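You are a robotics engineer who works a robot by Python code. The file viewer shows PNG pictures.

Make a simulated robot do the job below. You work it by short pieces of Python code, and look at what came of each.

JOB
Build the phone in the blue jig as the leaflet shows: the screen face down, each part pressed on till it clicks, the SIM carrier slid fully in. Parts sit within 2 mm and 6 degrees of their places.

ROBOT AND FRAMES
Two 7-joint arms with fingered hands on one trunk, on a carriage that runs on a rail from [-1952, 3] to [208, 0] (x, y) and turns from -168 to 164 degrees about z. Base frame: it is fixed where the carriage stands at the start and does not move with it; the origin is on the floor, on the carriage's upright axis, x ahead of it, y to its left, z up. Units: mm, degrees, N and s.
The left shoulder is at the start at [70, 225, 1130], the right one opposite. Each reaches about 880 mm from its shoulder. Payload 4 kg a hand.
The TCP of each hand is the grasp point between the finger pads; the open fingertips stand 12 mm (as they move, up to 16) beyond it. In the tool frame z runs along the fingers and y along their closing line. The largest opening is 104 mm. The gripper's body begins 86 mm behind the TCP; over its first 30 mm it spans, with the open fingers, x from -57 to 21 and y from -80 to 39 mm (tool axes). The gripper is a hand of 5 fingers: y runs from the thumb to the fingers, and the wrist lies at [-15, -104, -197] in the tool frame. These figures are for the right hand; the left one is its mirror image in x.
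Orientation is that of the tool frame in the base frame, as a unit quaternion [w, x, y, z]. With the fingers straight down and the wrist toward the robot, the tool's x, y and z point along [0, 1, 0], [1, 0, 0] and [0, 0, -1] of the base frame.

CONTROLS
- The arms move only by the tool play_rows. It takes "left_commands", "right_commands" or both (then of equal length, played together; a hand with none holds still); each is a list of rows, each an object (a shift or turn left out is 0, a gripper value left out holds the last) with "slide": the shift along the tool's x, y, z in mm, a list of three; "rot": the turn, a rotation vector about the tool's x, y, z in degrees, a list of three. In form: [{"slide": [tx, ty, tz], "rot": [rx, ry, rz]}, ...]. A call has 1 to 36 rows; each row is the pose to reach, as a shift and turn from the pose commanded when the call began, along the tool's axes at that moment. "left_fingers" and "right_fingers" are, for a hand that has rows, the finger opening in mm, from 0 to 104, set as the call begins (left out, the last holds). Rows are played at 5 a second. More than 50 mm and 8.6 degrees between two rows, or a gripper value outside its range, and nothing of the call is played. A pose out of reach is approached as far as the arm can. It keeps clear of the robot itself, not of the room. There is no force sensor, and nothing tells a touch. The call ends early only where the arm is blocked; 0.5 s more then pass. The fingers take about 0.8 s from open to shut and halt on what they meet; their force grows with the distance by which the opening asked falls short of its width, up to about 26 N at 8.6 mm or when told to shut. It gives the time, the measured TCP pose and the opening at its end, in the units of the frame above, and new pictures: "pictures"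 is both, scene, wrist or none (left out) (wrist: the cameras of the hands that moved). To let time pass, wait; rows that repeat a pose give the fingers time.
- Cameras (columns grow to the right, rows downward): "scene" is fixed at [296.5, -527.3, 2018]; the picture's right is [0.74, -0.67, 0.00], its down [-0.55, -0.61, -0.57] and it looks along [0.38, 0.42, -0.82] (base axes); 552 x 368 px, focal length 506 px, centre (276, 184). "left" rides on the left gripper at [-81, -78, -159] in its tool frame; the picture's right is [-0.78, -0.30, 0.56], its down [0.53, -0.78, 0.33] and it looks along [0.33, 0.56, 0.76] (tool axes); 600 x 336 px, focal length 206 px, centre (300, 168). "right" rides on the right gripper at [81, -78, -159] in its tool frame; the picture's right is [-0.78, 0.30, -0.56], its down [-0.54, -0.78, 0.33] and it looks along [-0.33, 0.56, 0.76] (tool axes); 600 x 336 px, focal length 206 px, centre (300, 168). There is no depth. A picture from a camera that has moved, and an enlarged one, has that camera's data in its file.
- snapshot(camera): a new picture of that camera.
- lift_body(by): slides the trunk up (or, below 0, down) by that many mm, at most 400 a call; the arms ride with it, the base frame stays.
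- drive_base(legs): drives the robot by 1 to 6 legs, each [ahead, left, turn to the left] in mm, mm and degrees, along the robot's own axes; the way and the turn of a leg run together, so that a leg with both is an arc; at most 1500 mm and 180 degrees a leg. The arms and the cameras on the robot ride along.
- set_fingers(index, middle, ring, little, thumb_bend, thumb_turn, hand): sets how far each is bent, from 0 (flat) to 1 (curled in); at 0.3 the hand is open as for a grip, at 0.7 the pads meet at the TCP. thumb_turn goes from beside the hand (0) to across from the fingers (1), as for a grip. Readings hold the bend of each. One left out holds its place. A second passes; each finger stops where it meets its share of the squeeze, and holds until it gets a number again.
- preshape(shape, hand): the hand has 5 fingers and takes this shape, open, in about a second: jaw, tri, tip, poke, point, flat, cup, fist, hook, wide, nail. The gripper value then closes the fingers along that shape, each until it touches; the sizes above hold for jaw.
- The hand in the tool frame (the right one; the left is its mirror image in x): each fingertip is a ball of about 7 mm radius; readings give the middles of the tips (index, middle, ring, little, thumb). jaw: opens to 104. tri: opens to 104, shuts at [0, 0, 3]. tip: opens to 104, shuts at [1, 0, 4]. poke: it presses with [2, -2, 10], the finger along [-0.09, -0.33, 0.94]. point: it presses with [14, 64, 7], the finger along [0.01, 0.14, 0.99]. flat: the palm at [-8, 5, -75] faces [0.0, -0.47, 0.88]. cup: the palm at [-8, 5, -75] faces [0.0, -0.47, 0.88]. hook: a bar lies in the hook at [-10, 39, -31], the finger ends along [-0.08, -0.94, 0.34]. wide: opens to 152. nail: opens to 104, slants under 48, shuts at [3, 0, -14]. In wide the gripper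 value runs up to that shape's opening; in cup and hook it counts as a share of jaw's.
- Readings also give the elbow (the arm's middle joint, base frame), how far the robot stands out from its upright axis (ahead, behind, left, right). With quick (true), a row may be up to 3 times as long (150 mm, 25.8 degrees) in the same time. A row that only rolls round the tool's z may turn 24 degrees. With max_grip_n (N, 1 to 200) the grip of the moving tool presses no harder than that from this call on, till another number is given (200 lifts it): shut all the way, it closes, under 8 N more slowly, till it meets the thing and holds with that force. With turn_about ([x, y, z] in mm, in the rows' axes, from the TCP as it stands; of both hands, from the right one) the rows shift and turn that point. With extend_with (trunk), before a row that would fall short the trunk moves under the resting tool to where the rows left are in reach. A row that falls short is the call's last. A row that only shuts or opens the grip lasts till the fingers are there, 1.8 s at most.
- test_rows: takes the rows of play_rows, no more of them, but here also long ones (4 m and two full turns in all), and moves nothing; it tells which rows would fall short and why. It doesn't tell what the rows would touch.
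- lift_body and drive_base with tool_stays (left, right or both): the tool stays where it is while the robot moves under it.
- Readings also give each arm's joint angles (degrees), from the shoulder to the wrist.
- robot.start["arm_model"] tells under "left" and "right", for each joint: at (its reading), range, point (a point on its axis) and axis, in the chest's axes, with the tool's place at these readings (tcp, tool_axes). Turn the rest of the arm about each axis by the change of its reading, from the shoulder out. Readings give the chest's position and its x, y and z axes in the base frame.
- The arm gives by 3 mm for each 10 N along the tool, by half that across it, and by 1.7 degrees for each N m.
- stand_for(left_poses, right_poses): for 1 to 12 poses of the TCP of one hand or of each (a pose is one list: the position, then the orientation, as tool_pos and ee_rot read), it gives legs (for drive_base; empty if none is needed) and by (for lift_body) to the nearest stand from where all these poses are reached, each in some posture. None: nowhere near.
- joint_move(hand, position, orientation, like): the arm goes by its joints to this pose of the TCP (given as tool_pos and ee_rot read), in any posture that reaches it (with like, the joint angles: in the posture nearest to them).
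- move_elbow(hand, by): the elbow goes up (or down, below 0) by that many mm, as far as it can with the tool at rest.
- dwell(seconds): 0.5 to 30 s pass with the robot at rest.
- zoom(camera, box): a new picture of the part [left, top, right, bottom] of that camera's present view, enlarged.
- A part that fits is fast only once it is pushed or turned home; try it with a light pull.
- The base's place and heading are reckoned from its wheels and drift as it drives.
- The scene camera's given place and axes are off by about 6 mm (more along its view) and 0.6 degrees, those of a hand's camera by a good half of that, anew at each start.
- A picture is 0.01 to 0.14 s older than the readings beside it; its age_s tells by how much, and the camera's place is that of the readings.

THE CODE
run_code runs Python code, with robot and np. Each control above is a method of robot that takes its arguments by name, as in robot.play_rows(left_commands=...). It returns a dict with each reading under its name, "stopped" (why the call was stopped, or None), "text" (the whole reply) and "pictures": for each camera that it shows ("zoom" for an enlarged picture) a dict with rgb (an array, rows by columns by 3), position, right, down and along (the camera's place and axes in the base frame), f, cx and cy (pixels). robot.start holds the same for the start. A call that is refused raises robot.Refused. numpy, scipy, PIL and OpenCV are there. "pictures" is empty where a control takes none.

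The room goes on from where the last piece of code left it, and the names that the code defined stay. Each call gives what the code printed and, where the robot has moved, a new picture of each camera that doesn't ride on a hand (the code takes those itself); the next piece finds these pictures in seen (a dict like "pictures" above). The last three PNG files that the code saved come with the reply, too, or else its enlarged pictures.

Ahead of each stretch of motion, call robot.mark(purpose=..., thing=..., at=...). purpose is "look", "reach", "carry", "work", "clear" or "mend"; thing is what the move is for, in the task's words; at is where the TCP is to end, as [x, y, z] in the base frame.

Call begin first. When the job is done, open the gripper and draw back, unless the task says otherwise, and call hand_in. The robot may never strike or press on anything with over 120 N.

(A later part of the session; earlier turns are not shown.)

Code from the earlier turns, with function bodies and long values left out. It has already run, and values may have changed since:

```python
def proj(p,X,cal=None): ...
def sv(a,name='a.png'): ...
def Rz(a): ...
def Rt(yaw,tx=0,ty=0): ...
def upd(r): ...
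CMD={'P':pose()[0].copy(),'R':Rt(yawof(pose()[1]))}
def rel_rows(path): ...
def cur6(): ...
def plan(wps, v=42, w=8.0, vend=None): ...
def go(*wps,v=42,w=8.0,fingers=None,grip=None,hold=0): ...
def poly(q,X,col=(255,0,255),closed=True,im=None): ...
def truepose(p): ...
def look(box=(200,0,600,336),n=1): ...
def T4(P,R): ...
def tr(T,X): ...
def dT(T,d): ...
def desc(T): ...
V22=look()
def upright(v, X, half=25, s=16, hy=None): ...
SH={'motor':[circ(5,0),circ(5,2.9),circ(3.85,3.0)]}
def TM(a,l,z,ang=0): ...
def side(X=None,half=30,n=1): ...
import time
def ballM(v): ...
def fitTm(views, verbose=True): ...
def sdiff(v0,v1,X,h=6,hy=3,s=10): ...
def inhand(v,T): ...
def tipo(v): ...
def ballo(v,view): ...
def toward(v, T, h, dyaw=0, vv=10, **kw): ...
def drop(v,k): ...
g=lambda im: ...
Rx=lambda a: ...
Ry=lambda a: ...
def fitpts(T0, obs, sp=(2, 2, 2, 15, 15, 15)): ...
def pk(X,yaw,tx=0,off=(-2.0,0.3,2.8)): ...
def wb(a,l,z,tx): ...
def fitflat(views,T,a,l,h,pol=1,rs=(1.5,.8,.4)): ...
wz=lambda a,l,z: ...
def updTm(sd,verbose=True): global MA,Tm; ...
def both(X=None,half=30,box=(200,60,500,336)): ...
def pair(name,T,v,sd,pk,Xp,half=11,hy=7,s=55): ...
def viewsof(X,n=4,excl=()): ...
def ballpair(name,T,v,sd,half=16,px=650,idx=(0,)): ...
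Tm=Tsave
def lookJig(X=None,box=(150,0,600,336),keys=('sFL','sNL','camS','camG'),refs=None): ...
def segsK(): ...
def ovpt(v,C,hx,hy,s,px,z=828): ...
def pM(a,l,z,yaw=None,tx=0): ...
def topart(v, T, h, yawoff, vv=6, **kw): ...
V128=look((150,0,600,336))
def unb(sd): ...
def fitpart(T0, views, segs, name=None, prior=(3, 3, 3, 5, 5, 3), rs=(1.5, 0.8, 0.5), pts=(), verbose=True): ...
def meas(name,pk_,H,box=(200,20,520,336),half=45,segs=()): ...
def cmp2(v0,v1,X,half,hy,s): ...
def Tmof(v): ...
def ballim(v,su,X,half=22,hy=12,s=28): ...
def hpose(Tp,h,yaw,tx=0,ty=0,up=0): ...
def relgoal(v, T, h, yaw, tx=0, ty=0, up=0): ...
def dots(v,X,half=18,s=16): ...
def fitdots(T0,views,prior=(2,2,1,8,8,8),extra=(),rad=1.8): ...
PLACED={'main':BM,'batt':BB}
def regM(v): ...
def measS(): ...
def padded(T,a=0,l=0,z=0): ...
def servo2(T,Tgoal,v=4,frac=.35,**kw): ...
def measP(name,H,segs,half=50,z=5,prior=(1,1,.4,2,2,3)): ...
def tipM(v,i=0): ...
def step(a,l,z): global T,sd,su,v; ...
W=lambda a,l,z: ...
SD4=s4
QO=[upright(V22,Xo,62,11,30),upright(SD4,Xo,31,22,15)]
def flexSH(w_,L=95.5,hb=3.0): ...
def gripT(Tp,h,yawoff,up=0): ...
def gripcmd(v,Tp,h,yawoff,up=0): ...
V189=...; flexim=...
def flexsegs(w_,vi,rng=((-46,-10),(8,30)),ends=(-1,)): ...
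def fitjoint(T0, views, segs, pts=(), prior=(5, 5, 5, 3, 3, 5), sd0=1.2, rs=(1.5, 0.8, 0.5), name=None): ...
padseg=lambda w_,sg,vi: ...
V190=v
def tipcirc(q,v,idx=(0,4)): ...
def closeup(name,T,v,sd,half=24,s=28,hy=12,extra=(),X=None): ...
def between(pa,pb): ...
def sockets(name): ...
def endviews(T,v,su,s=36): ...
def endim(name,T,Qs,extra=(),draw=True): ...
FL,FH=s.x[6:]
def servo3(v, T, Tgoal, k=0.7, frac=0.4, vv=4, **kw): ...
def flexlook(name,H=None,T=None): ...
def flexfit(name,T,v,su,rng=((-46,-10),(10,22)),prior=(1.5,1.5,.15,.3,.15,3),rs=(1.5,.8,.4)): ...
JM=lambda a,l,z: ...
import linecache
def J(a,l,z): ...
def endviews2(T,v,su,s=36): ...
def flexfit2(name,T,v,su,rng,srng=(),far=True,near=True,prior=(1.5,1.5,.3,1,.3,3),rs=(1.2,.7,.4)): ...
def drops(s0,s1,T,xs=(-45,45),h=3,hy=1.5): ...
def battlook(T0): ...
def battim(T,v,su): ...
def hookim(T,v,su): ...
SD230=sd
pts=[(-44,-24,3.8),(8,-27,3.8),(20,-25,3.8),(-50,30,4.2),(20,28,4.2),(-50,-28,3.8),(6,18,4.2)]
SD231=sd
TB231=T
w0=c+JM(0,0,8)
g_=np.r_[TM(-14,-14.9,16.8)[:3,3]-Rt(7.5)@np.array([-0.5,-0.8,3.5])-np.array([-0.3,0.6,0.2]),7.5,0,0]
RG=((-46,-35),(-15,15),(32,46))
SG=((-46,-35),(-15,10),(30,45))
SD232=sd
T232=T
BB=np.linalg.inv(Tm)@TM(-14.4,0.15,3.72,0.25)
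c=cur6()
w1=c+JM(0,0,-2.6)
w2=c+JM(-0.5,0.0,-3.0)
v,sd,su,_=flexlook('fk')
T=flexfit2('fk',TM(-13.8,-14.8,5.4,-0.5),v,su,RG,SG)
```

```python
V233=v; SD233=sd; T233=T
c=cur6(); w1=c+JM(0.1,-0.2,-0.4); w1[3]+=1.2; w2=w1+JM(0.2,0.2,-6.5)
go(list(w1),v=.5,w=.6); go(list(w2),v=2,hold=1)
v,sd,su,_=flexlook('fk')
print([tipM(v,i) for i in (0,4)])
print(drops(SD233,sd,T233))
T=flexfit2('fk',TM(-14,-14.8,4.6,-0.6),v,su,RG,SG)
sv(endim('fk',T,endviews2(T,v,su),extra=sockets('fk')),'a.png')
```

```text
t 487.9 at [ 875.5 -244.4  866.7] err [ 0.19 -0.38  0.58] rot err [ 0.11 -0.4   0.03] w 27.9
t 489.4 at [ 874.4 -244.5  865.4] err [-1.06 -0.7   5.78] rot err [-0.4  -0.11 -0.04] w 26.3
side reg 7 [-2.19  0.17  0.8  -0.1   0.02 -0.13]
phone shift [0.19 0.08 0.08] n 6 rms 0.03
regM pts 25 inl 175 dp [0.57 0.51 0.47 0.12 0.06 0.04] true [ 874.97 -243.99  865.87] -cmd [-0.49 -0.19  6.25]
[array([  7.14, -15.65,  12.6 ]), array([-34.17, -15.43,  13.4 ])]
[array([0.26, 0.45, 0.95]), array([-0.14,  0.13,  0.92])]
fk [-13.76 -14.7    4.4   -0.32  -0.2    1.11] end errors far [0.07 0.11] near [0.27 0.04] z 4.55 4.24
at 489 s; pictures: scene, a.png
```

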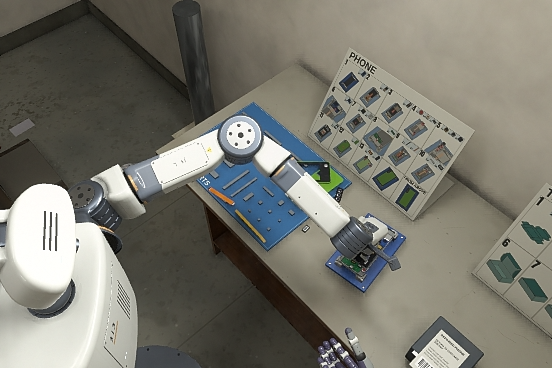

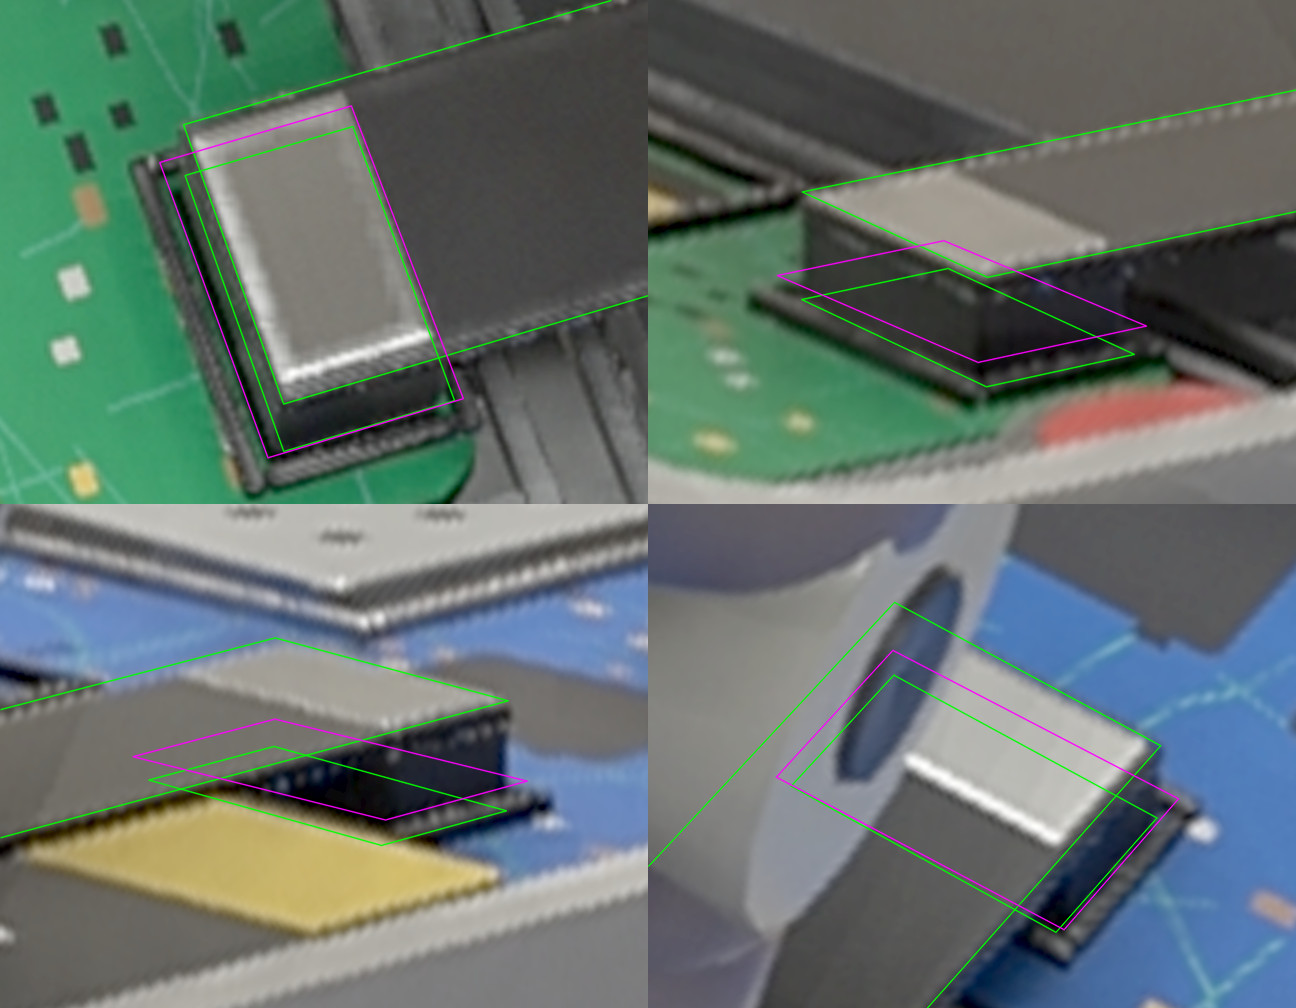

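```python
V234=v; SD234=sd; T234=T; FK=np.linalg.inv(Tm)@T
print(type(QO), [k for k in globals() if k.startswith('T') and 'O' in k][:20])
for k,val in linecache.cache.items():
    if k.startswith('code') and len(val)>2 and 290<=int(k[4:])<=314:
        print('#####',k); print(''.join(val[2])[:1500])
```

```text
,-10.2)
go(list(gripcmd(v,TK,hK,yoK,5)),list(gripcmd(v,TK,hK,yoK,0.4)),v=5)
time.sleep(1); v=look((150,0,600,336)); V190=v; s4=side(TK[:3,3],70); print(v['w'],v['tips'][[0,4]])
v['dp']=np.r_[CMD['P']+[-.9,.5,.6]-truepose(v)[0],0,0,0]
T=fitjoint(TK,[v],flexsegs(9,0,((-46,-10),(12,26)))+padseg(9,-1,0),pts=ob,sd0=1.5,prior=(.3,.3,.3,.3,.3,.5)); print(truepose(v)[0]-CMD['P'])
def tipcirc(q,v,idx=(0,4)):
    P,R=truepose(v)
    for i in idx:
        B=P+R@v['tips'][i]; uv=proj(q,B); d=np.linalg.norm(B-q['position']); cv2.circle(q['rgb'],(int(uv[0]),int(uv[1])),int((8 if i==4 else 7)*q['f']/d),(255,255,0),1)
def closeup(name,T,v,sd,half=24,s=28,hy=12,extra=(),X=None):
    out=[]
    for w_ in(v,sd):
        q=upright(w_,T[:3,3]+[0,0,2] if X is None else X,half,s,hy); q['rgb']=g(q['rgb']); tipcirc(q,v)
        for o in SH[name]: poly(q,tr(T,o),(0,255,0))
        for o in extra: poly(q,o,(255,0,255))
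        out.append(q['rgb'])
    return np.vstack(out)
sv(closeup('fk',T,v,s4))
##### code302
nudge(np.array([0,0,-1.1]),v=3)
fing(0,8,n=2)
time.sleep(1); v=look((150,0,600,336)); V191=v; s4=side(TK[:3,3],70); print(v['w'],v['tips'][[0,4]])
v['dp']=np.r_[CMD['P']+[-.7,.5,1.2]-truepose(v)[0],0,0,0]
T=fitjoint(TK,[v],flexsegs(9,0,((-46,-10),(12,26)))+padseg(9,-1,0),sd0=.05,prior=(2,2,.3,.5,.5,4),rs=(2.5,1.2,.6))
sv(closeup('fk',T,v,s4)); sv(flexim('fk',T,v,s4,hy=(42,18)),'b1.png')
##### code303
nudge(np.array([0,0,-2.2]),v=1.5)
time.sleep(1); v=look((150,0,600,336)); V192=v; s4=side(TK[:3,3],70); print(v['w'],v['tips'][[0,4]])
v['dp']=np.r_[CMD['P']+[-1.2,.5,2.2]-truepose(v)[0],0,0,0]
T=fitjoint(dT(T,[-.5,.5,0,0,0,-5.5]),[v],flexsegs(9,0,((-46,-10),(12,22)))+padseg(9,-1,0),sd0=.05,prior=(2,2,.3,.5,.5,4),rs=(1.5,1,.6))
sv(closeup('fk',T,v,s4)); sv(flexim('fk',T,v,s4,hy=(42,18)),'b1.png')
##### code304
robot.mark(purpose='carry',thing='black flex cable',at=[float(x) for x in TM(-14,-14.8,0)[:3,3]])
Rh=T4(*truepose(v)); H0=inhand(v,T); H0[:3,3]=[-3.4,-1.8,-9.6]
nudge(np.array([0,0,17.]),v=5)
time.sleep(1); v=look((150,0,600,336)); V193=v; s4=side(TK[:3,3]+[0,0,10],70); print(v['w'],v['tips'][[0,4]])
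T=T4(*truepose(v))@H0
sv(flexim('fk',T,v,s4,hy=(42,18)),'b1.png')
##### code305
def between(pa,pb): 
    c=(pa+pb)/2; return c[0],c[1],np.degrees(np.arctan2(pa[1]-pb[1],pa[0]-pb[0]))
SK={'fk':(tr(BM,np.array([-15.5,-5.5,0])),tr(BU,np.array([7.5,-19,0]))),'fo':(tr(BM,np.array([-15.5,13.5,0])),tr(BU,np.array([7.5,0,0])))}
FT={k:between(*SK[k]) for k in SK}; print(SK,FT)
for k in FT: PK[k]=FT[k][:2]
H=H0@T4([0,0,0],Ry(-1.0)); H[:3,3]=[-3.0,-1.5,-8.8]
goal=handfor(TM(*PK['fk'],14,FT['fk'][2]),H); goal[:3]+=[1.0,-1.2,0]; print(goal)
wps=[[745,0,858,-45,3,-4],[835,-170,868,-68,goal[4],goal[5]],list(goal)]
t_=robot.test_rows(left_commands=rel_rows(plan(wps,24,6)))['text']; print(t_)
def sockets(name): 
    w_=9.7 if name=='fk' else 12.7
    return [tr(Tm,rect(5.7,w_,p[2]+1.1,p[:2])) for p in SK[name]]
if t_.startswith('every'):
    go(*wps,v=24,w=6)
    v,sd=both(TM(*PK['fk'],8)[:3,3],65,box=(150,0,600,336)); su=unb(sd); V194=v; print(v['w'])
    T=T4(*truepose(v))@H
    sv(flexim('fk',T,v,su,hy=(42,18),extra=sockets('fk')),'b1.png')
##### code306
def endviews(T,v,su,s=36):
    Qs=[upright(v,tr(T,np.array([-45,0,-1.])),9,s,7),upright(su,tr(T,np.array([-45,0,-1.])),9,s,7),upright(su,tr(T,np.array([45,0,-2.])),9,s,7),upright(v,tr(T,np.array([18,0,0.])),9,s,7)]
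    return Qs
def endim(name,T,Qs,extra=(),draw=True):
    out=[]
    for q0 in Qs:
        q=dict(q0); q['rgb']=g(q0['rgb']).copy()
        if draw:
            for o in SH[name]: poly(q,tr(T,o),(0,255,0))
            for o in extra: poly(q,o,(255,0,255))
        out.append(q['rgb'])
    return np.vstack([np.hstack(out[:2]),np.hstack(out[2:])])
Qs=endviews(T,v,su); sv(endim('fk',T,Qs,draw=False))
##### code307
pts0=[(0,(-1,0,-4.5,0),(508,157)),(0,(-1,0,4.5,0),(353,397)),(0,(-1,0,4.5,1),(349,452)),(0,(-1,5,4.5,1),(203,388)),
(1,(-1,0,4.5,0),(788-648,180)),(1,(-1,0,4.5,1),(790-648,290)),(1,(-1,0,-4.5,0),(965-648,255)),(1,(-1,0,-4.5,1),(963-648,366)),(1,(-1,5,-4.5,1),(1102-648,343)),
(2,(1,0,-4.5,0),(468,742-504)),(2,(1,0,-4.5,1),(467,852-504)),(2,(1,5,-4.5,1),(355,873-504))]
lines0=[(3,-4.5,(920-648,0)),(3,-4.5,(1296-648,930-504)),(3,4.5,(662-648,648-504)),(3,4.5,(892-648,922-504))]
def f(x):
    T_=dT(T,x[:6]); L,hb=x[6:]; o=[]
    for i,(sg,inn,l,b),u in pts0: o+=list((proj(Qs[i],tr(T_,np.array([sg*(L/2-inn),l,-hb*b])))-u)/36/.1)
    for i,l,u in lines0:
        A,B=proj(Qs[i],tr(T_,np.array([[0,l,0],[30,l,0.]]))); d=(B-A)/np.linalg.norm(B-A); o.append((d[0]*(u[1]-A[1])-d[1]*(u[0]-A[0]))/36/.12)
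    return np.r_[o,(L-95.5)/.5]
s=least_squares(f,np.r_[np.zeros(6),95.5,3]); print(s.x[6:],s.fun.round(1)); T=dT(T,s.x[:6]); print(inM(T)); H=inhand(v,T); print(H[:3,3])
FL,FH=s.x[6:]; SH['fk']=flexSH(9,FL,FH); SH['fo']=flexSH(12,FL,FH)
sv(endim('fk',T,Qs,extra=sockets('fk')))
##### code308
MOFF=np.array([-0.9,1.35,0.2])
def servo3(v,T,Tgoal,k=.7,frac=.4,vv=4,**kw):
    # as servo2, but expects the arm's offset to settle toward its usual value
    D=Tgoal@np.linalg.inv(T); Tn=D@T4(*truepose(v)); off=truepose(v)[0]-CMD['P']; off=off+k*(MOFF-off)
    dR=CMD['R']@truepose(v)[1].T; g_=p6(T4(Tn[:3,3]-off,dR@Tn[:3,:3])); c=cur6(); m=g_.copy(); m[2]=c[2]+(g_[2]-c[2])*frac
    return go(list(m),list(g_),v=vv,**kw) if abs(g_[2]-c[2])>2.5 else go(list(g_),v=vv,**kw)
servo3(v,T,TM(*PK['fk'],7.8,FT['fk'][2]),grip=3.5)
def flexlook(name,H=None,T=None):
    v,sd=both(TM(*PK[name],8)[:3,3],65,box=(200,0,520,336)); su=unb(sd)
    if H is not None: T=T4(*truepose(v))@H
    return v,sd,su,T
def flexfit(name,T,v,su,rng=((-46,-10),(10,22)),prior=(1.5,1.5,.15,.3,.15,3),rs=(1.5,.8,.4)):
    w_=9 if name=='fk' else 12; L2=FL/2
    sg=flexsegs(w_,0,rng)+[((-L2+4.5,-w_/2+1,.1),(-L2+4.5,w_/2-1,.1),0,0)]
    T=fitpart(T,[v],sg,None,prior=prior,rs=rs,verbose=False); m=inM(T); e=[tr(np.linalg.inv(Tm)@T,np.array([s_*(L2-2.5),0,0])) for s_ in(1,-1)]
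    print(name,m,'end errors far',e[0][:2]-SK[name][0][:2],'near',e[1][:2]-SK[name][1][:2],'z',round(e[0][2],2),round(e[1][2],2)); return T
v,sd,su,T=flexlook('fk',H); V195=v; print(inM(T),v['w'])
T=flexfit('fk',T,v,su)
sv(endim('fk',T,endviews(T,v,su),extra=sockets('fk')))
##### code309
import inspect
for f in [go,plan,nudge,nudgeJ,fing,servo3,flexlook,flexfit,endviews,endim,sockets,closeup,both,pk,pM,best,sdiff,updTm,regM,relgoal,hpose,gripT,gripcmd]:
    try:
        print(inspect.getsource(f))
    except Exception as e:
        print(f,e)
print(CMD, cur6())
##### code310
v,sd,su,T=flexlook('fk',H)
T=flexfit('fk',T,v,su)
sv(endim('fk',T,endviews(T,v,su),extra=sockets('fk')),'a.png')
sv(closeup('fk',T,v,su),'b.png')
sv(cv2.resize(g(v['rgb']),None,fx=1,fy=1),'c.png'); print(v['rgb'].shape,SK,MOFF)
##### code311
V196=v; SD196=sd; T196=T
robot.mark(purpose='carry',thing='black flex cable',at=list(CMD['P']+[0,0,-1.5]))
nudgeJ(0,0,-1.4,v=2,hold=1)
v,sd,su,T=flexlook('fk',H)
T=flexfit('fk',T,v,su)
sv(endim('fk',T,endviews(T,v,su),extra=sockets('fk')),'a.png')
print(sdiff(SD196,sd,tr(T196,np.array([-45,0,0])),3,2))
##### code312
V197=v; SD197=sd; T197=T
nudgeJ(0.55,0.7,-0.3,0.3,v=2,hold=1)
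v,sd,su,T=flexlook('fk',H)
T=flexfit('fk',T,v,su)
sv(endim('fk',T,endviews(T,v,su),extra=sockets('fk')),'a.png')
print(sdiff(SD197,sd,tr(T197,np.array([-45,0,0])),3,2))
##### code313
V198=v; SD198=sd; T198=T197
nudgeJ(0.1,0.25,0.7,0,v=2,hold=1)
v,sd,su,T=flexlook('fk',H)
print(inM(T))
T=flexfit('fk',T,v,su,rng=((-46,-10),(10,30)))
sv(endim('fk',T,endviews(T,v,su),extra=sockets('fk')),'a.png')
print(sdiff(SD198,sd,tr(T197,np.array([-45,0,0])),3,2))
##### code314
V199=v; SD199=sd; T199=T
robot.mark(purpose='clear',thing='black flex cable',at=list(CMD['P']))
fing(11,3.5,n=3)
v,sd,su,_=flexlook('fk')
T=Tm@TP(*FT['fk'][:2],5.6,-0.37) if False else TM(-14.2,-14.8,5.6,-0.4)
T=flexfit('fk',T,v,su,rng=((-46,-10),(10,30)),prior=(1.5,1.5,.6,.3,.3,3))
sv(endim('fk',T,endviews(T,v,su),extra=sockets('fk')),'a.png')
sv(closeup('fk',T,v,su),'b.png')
at 489 s; pictures: none, as the robot has not moved
```

```python
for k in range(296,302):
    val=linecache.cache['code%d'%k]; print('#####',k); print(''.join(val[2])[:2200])
X=np.array([710,168,835.]); out=[]
for w_ in (V22,V128,V189 if 'V189' in globals() else V190,SD4):
    try: out.append(g(upright(w_,X,60,6,55)['rgb']))
    except Exception as e: print(e)
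sv(np.vstack([np.hstack(out[:2]),np.hstack(out[2:4])]),'a.png')
```

```text
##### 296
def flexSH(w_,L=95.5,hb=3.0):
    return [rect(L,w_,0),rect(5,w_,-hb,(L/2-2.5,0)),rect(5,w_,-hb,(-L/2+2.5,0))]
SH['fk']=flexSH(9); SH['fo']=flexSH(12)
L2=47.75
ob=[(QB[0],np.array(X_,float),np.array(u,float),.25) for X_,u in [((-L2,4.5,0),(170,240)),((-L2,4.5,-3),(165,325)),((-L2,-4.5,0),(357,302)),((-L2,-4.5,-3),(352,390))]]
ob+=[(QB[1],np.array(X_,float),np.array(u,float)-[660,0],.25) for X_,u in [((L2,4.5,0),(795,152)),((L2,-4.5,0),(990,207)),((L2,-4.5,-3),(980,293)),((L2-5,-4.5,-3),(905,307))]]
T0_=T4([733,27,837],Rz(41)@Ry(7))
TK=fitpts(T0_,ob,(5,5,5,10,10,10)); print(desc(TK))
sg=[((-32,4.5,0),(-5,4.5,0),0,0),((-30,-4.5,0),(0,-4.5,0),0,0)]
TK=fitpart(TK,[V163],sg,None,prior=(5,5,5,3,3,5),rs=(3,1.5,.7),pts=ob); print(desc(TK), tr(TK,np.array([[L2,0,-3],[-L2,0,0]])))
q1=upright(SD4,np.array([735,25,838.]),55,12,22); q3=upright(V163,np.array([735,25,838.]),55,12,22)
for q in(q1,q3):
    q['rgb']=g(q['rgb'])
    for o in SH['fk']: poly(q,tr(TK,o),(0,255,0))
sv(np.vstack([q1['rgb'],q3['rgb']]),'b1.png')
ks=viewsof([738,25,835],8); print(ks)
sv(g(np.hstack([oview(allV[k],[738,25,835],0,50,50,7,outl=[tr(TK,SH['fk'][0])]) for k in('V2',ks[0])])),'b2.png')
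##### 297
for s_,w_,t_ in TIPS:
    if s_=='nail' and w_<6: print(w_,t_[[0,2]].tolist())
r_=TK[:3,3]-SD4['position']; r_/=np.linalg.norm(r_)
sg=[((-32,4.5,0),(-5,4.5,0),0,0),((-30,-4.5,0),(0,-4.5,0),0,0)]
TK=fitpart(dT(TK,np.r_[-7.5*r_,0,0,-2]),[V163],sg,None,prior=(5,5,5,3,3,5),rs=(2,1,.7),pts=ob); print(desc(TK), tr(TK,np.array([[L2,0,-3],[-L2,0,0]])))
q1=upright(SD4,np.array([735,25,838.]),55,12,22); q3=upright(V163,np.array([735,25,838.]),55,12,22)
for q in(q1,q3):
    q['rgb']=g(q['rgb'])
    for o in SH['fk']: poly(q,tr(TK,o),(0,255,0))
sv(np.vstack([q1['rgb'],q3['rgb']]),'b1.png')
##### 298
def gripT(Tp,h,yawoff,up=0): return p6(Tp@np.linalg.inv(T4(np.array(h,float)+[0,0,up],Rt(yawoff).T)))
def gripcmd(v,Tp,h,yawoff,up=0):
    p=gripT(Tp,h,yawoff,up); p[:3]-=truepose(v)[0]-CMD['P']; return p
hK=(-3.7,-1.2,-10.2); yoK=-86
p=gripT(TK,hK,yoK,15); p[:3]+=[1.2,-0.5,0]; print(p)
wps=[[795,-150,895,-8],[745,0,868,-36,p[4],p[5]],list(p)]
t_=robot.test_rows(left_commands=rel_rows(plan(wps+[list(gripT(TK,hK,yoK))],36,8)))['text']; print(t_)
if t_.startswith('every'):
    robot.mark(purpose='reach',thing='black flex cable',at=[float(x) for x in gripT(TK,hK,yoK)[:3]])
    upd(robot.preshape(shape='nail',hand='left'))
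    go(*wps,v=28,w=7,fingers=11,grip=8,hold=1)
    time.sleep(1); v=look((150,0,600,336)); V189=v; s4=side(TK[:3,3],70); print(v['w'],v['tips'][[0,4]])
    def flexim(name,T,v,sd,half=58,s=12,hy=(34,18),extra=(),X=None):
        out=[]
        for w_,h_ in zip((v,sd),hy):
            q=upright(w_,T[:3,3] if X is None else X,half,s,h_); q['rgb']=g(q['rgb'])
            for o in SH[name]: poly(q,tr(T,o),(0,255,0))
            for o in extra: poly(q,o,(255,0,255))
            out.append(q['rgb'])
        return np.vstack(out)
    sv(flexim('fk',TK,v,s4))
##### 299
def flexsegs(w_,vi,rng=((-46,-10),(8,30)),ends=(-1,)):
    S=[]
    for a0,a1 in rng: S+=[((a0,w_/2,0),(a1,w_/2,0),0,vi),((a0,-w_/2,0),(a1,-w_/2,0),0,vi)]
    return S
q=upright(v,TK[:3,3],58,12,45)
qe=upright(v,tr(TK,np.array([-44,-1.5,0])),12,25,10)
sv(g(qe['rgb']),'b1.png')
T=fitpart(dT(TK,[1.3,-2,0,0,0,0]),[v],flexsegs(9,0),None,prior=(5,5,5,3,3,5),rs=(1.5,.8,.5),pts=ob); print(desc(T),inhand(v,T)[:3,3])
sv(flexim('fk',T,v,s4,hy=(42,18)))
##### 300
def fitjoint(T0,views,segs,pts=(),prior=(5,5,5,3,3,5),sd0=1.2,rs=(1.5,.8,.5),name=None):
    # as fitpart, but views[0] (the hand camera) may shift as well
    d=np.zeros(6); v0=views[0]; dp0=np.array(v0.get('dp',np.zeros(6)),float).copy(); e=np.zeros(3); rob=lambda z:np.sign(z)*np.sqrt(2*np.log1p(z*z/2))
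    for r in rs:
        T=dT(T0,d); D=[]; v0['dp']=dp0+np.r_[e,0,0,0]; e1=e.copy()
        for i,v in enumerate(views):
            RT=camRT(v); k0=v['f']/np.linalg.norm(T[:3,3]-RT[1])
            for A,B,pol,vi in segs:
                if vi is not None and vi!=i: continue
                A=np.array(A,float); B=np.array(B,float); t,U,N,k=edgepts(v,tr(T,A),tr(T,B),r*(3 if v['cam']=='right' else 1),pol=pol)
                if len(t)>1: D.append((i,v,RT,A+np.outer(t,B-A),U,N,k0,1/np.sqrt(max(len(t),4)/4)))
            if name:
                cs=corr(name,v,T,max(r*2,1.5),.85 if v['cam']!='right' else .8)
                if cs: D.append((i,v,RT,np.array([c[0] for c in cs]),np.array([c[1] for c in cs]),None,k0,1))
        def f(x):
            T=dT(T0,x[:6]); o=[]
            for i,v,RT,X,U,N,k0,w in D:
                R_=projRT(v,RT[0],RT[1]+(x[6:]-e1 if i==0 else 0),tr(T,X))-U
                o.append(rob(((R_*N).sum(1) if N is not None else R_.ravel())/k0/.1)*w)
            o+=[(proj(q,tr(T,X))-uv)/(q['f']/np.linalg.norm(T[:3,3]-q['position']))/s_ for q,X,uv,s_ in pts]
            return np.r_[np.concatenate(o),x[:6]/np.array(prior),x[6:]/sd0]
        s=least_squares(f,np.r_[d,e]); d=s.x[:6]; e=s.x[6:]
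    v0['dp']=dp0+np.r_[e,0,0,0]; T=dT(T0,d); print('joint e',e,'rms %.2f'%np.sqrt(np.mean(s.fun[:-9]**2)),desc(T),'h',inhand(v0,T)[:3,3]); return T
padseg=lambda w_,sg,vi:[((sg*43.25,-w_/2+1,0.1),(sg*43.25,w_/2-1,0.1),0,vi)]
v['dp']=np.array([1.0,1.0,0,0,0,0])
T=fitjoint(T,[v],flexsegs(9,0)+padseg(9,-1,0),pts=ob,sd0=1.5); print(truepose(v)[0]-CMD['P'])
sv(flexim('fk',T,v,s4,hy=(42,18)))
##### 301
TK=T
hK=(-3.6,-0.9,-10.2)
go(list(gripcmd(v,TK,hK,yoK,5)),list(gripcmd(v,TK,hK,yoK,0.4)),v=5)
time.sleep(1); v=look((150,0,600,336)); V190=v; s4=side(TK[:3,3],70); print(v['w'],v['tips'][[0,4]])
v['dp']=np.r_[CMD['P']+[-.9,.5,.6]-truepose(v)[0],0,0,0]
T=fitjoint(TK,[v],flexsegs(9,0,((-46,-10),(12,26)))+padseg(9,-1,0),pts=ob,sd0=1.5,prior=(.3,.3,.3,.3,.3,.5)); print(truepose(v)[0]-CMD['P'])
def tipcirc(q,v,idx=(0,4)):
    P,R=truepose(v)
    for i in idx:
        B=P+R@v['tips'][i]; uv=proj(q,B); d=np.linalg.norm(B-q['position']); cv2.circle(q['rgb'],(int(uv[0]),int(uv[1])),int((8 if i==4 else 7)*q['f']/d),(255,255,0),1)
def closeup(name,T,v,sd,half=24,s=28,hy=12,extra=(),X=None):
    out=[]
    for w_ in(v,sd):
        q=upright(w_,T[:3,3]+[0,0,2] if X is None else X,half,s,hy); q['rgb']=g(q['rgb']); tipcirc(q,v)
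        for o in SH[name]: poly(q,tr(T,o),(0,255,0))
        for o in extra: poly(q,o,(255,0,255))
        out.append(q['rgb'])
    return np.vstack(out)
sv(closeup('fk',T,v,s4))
at 489 s; pictures: a.png
```

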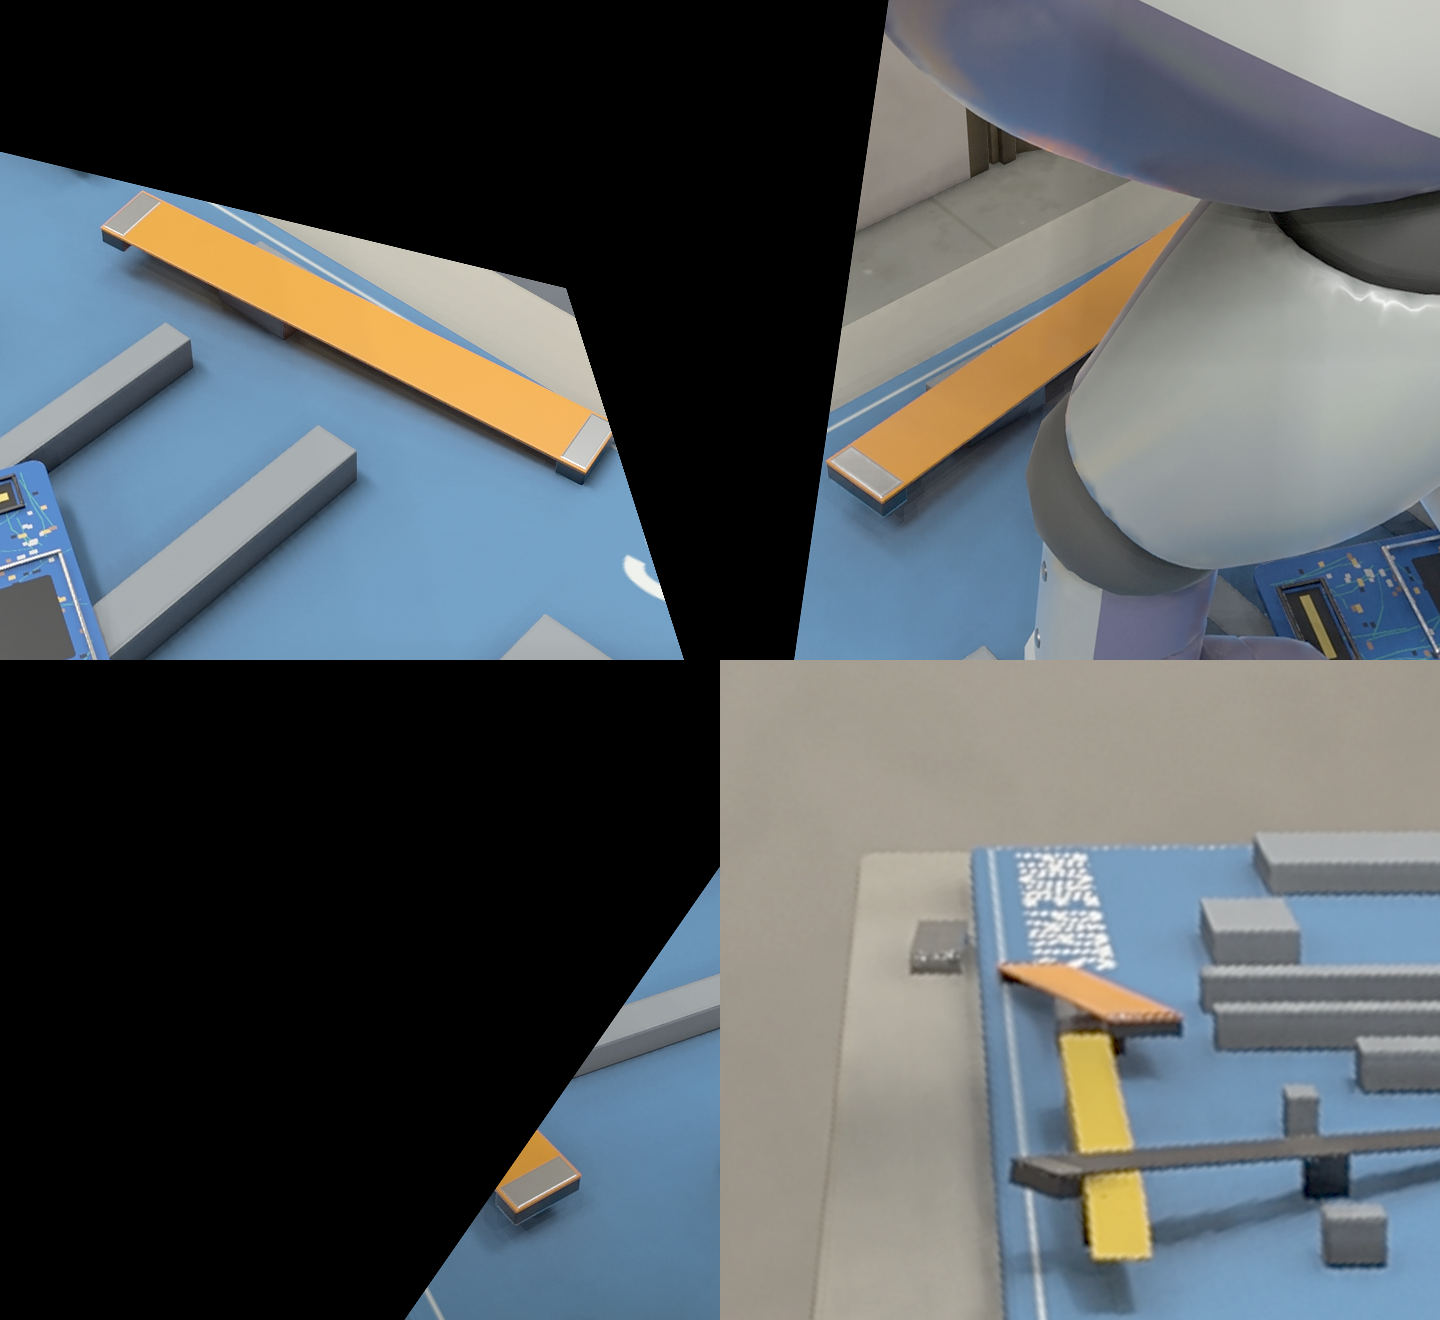

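```python
Qs=[upright(w_,X,60,6,55) for w_ in (V22,V128,SD4)]; L2=FL/2
ob=[(Qs[0],np.array(a,float),np.array(u,float),.4) for a,u in [((-L2,-6,0),(102,228)),((-L2,6,0),(143,191)),((L2,-6,0),(585,472)),((L2,-6,-FH),(583,484)),((-L2,-6,-FH),(102,240))]]
ob+=[(Qs[1],np.array(a,float),np.array(u,float),.5) for a,u in [((-L2,6,0),(108,464)),((-L2,-6,0),(162,502))]]
ob+=[(Qs[2],np.array(a,float),np.array(u,float),.5) for a,u in [((-L2,-6,0),(462,358)),((L2,6,0),(280,307))]]
TO=fitpts(T4([710,168,835],Rz(100)@Ry(4)),ob,(5,5,5,5,5,5)); print(desc(TO),tr(TO,np.array([[L2,0,-FH],[-L2,0,0],[-15,0,-.4]])))
out=[]
for q in Qs:
    q=dict(q); q['rgb']=g(q['rgb']).copy()
    for o in SH['fo']: poly(q,tr(TO,o),(0,255,0))
    out.append(q['rgb'])
sv(np.hstack(out)[100:560,:][:, :2160:1][:, ::1][:, :1500] ,'a.png'); obO=ob
hO=(-3.3,-1.0,-10.2); yoO=-86
p=gripT(TO,hO,yoO,15); print(p)
wps=[[850,-200,885,9],[760,60,880,12,p[4],p[5]],list(p)]
print(robot.test_rows(left_commands=rel_rows(plan(wps+[list(gripT(TO,hO,yoO))],36,8)))['text'])
```

```text
res [-0.2 -0.8  0.5  0.1  0.4  0.5 -0.2  1.   0.1 -0.2 -0.4  1.   0.4  1.5 -0.6 -1.2 -1.3 -1.3]
[710.38 165.82 835.75  99.1    3.82  -1.81] [[703.   212.57 829.42]
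 [717.9  118.88 838.92]
 [712.77 151.02 836.35]]
[710.41 169.54 840.34  13.11  -1.54  -3.94]
left hand would fall short: row 13, 14 (row 13: joint 4 at its end (1 is at the shoulder); short by 23.0 mm and 0.0 degrees; another posture of the arm reaches the last pose; with extend_with the robot looks for a place from which the rows are in reach)
left fingertips at the last pose, as now bent (base frame): [[731.0, 174.0, 822.0], [702.0, 180.0, 872.0], [695.0, 195.0, 880.0], [691.0, 207.0, 885.0], [690.0, 164.0, 822.0]]
at 489 s; pictures: scene, a.png
```

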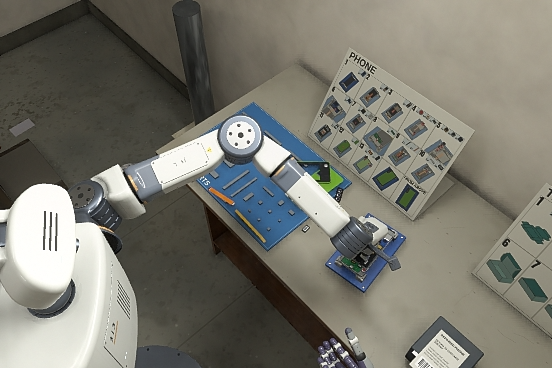

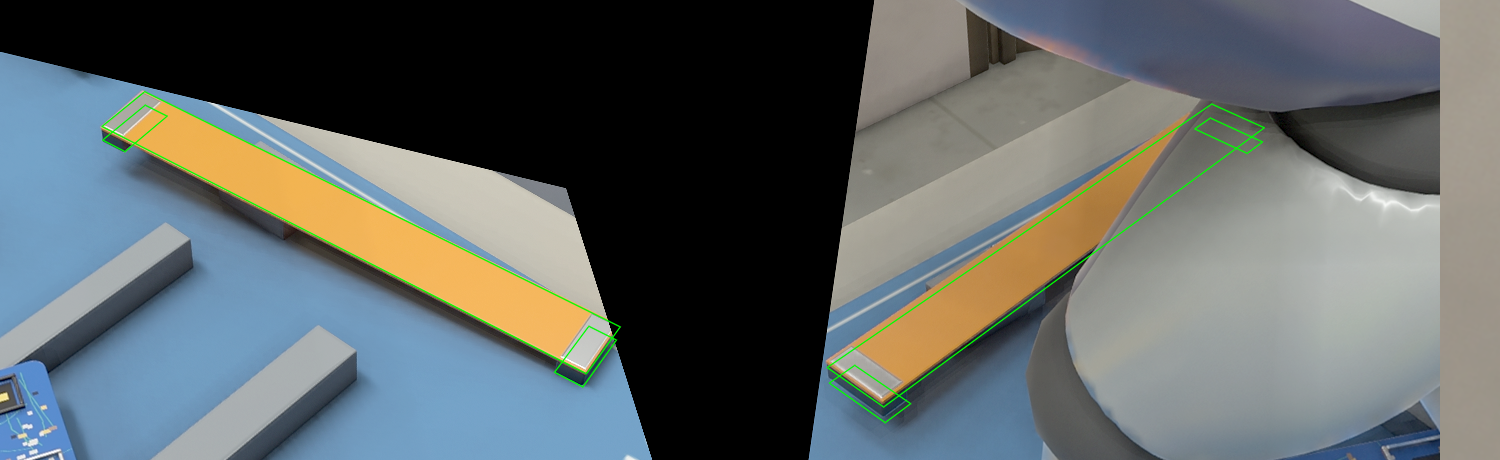

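```python
TO=T4([710.3,166.0,834.5],Rz(99.3)@Ry(3.85))@T4([0,0,0],Rz(180)); print(desc(TO))
hO=(-3.3+1.0,-1.0,-10.2)
p=gripT(TO,hO,yoO,14); print(p)
c=cur6(); w0=c+JM(0,0,8); w1=c+JM(0,3,27)
robot.mark(purpose='clear',thing='black flex cable',at=list(w1[:3]))
go(list(w0),list(w1),v=8)
v,sd,su,_=flexlook('fk'); V235=v; SD235=sd
print(drops(SD234,sd,T234))
T=flexfit2('fk',T234,v,su,RG,SG); FK=np.linalg.inv(Tm)@T
sv(endim('fk',T,endviews2(T,v,su),extra=sockets('fk')),'a.png')
wps=[[835,-130,892,-40],[745,70,884,-125,p[4]*.5,p[5]*.5],list(p)]
print(robot.test_rows(left_commands=rel_rows(plan(wps+[list(gripT(TO,hO,yoO))],40,8.2)))['text'])
```

```text
[710.3  166.   834.5  -80.7   -3.85   0.  ]
[ 709.81  163.79  838.45 -166.69   -0.27    3.84]
t 490.7 at [ 873.3 -238.6  886.5] err [-1.77  2.2  -0.12] rot err [ 0.17 -0.15 -0.13] w 27.0
side reg 7 [-0.83 -0.12  0.19 -0.09  0.11 -0.1 ]
phone shift [0.23 0.71 0.01] n 8 rms 0.04
regM pts 30 inl 217 dp [1.47 2.03 0.08 0.02 0.04 0.04] true [ 874.54 -239.82  886.24] -cmd [-0.53  0.98 -0.38]
[array([-0.48, -0.39,  0.99]), array([-0.59, -0.23,  0.96])]
fk [-13.88 -14.52   4.49  -0.17  -0.03   0.59] end errors far [-0.05  0.41] near [0.15 0.1 ] z 4.52 4.47
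every row is in reach
left fingertips at the last pose, as now bent (base frame): [[690.0, 158.0, 821.0], [714.0, 158.0, 872.0], [721.0, 144.0, 882.0], [725.0, 133.0, 889.0], [730.0, 168.0, 822.0]]
at 491 s; pictures: scene, a.png
```

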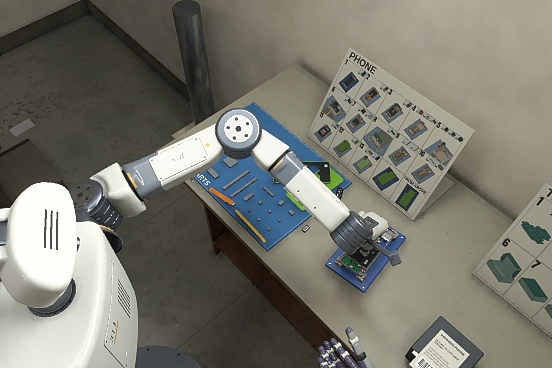

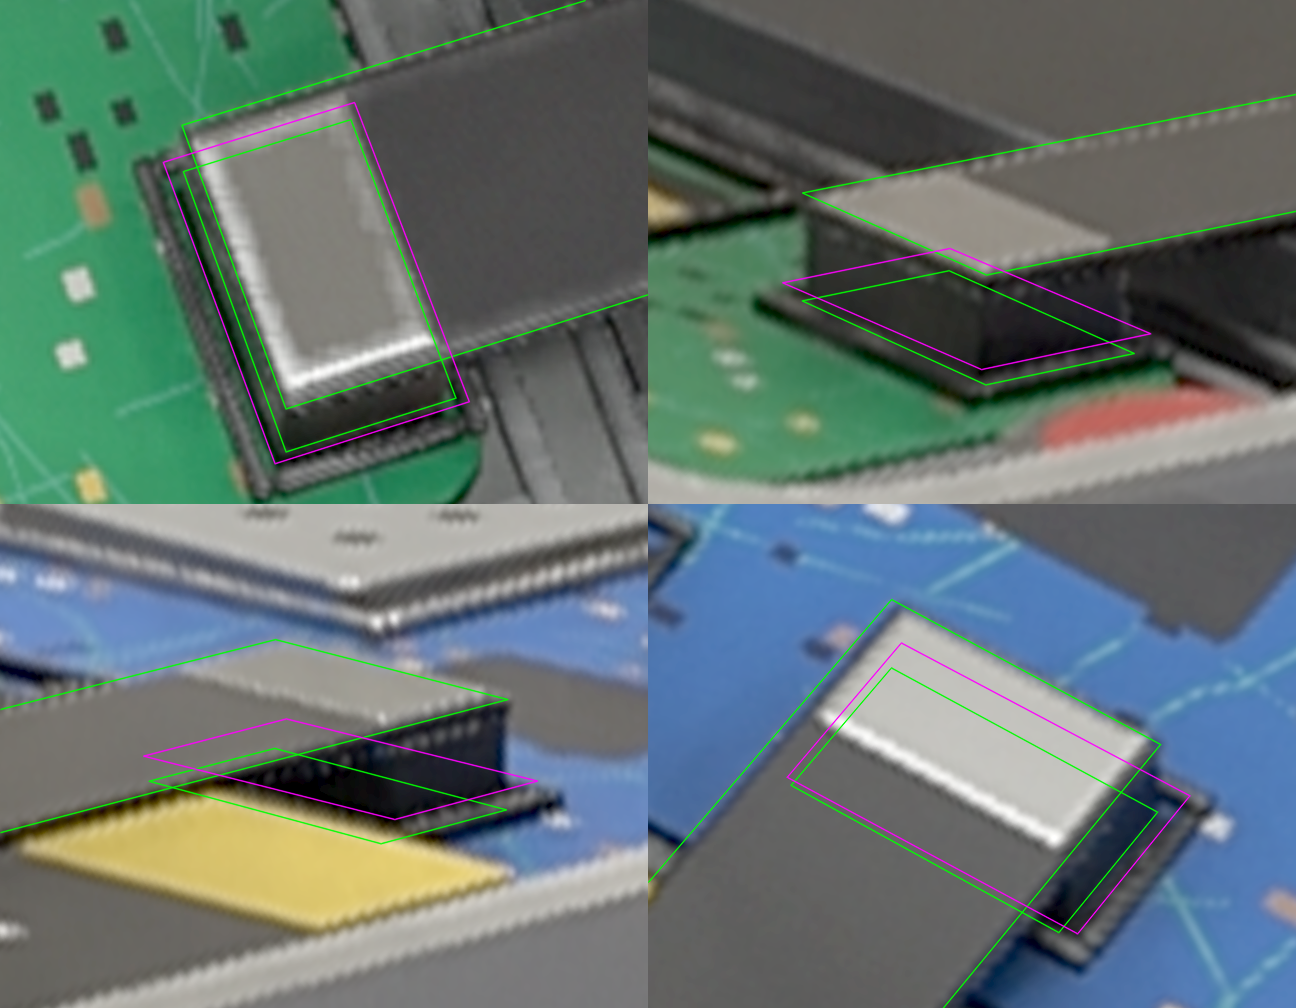

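```python
robot.mark(purpose='reach',thing='orange flex cable',at=[float(x) for x in gripT(TO,hO,yoO)[:3]])
upd(robot.preshape(shape='nail',hand='left'))
p=gripT(TO,hO,yoO,14); p[:3]+=[0.8,-0.5,0]
wps=[[835,-130,892,-40],[745,70,884,-125,p[4]*.5,p[5]*.5],list(p)]
go(*wps,v=38,w=8.2,fingers=15,grip=8,hold=1)
time.sleep(1); v=look((150,0,600,336)); V236=v; s4=side(TO[:3,3],70); SD236=s4; print(v['w'],v['tips'][[0,4]])
sv(flexim('fo',TO,v,s4,hy=(42,18)),'a.png')
```

```text
t 497.0 at [711.  165.7 838.7] err [0.39 2.41 0.25] rot err [0.12 0.03 0.02] w 15.2
side reg 7 [-0.8  -0.35 -0.11 -0.06  0.1  -0.11]
15.2 [[ -2.9  14.3 -14.6]
 [ -3.6 -16.5 -15.4]]
at 497 s; pictures: scene, a.png
```

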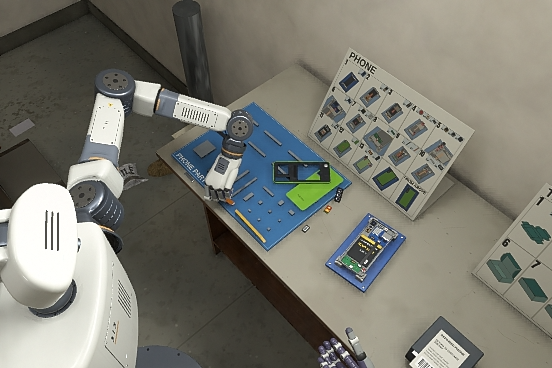

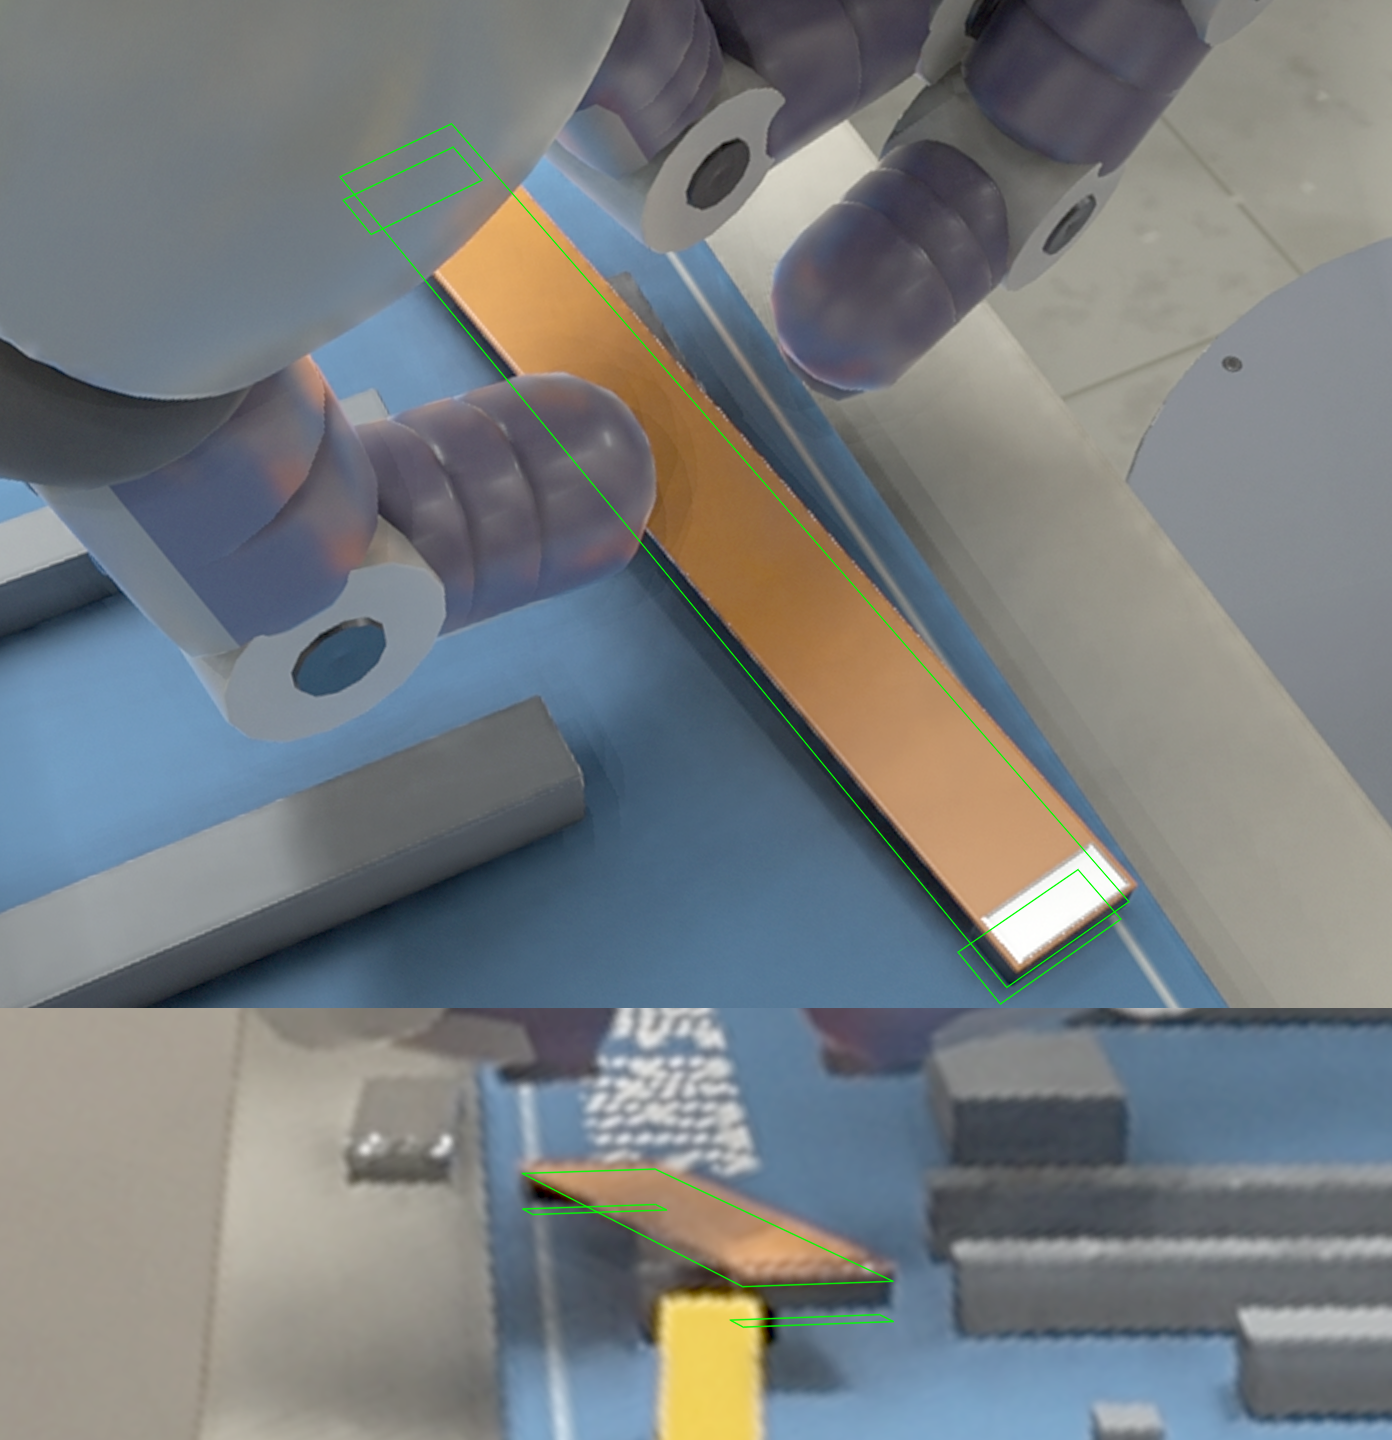

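```python
qs=upright(s4,TO[:3,3],58,12,18); ql=upright(v,TO[:3,3],58,12,42)
ob=[(qs,np.array(a,float),np.array(u,float)-[0,1008],.3) for a,u in [((L2,6,0),(894,1266)),((L2,6,-FH),(892,1306)),((-L2,-6,0),(521,1164)),((-L2,6,0),(660,1160))]]
v['dp']=np.r_[CMD['P']+[-.5,1,.3]-truepose(v)[0],0,0,0]
T=fitjoint(dT(TO,[-.5,0,1,0,0,0]),[v],flexsegs(12,0,((-46,-10),(12,28)))+padseg(12,-1,0),pts=ob,sd0=1.0,rs=(2.5,1.2,.6)); print(truepose(v)[0]-CMD['P'])
P_,R_=truepose(v); print([proj(qs,P_+R_@np.array([-3,y_,-7])) for y_ in(13,-14)])
sv(flexim('fo',T,v,s4,hy=(42,18),X=TO[:3,3]),'a.png')
```

```text
joint e [ 1.37  0.14 -0.56] rms 0.33 [710.28 164.56 835.76 -80.46  -3.95  -0.08] h [-0.56  1.13  2.4 ]
[ 0.87  1.14 -0.26]
[array([548.71,  93.61]), array([860.67,  81.77])]
at 497 s; pictures: a.png
```

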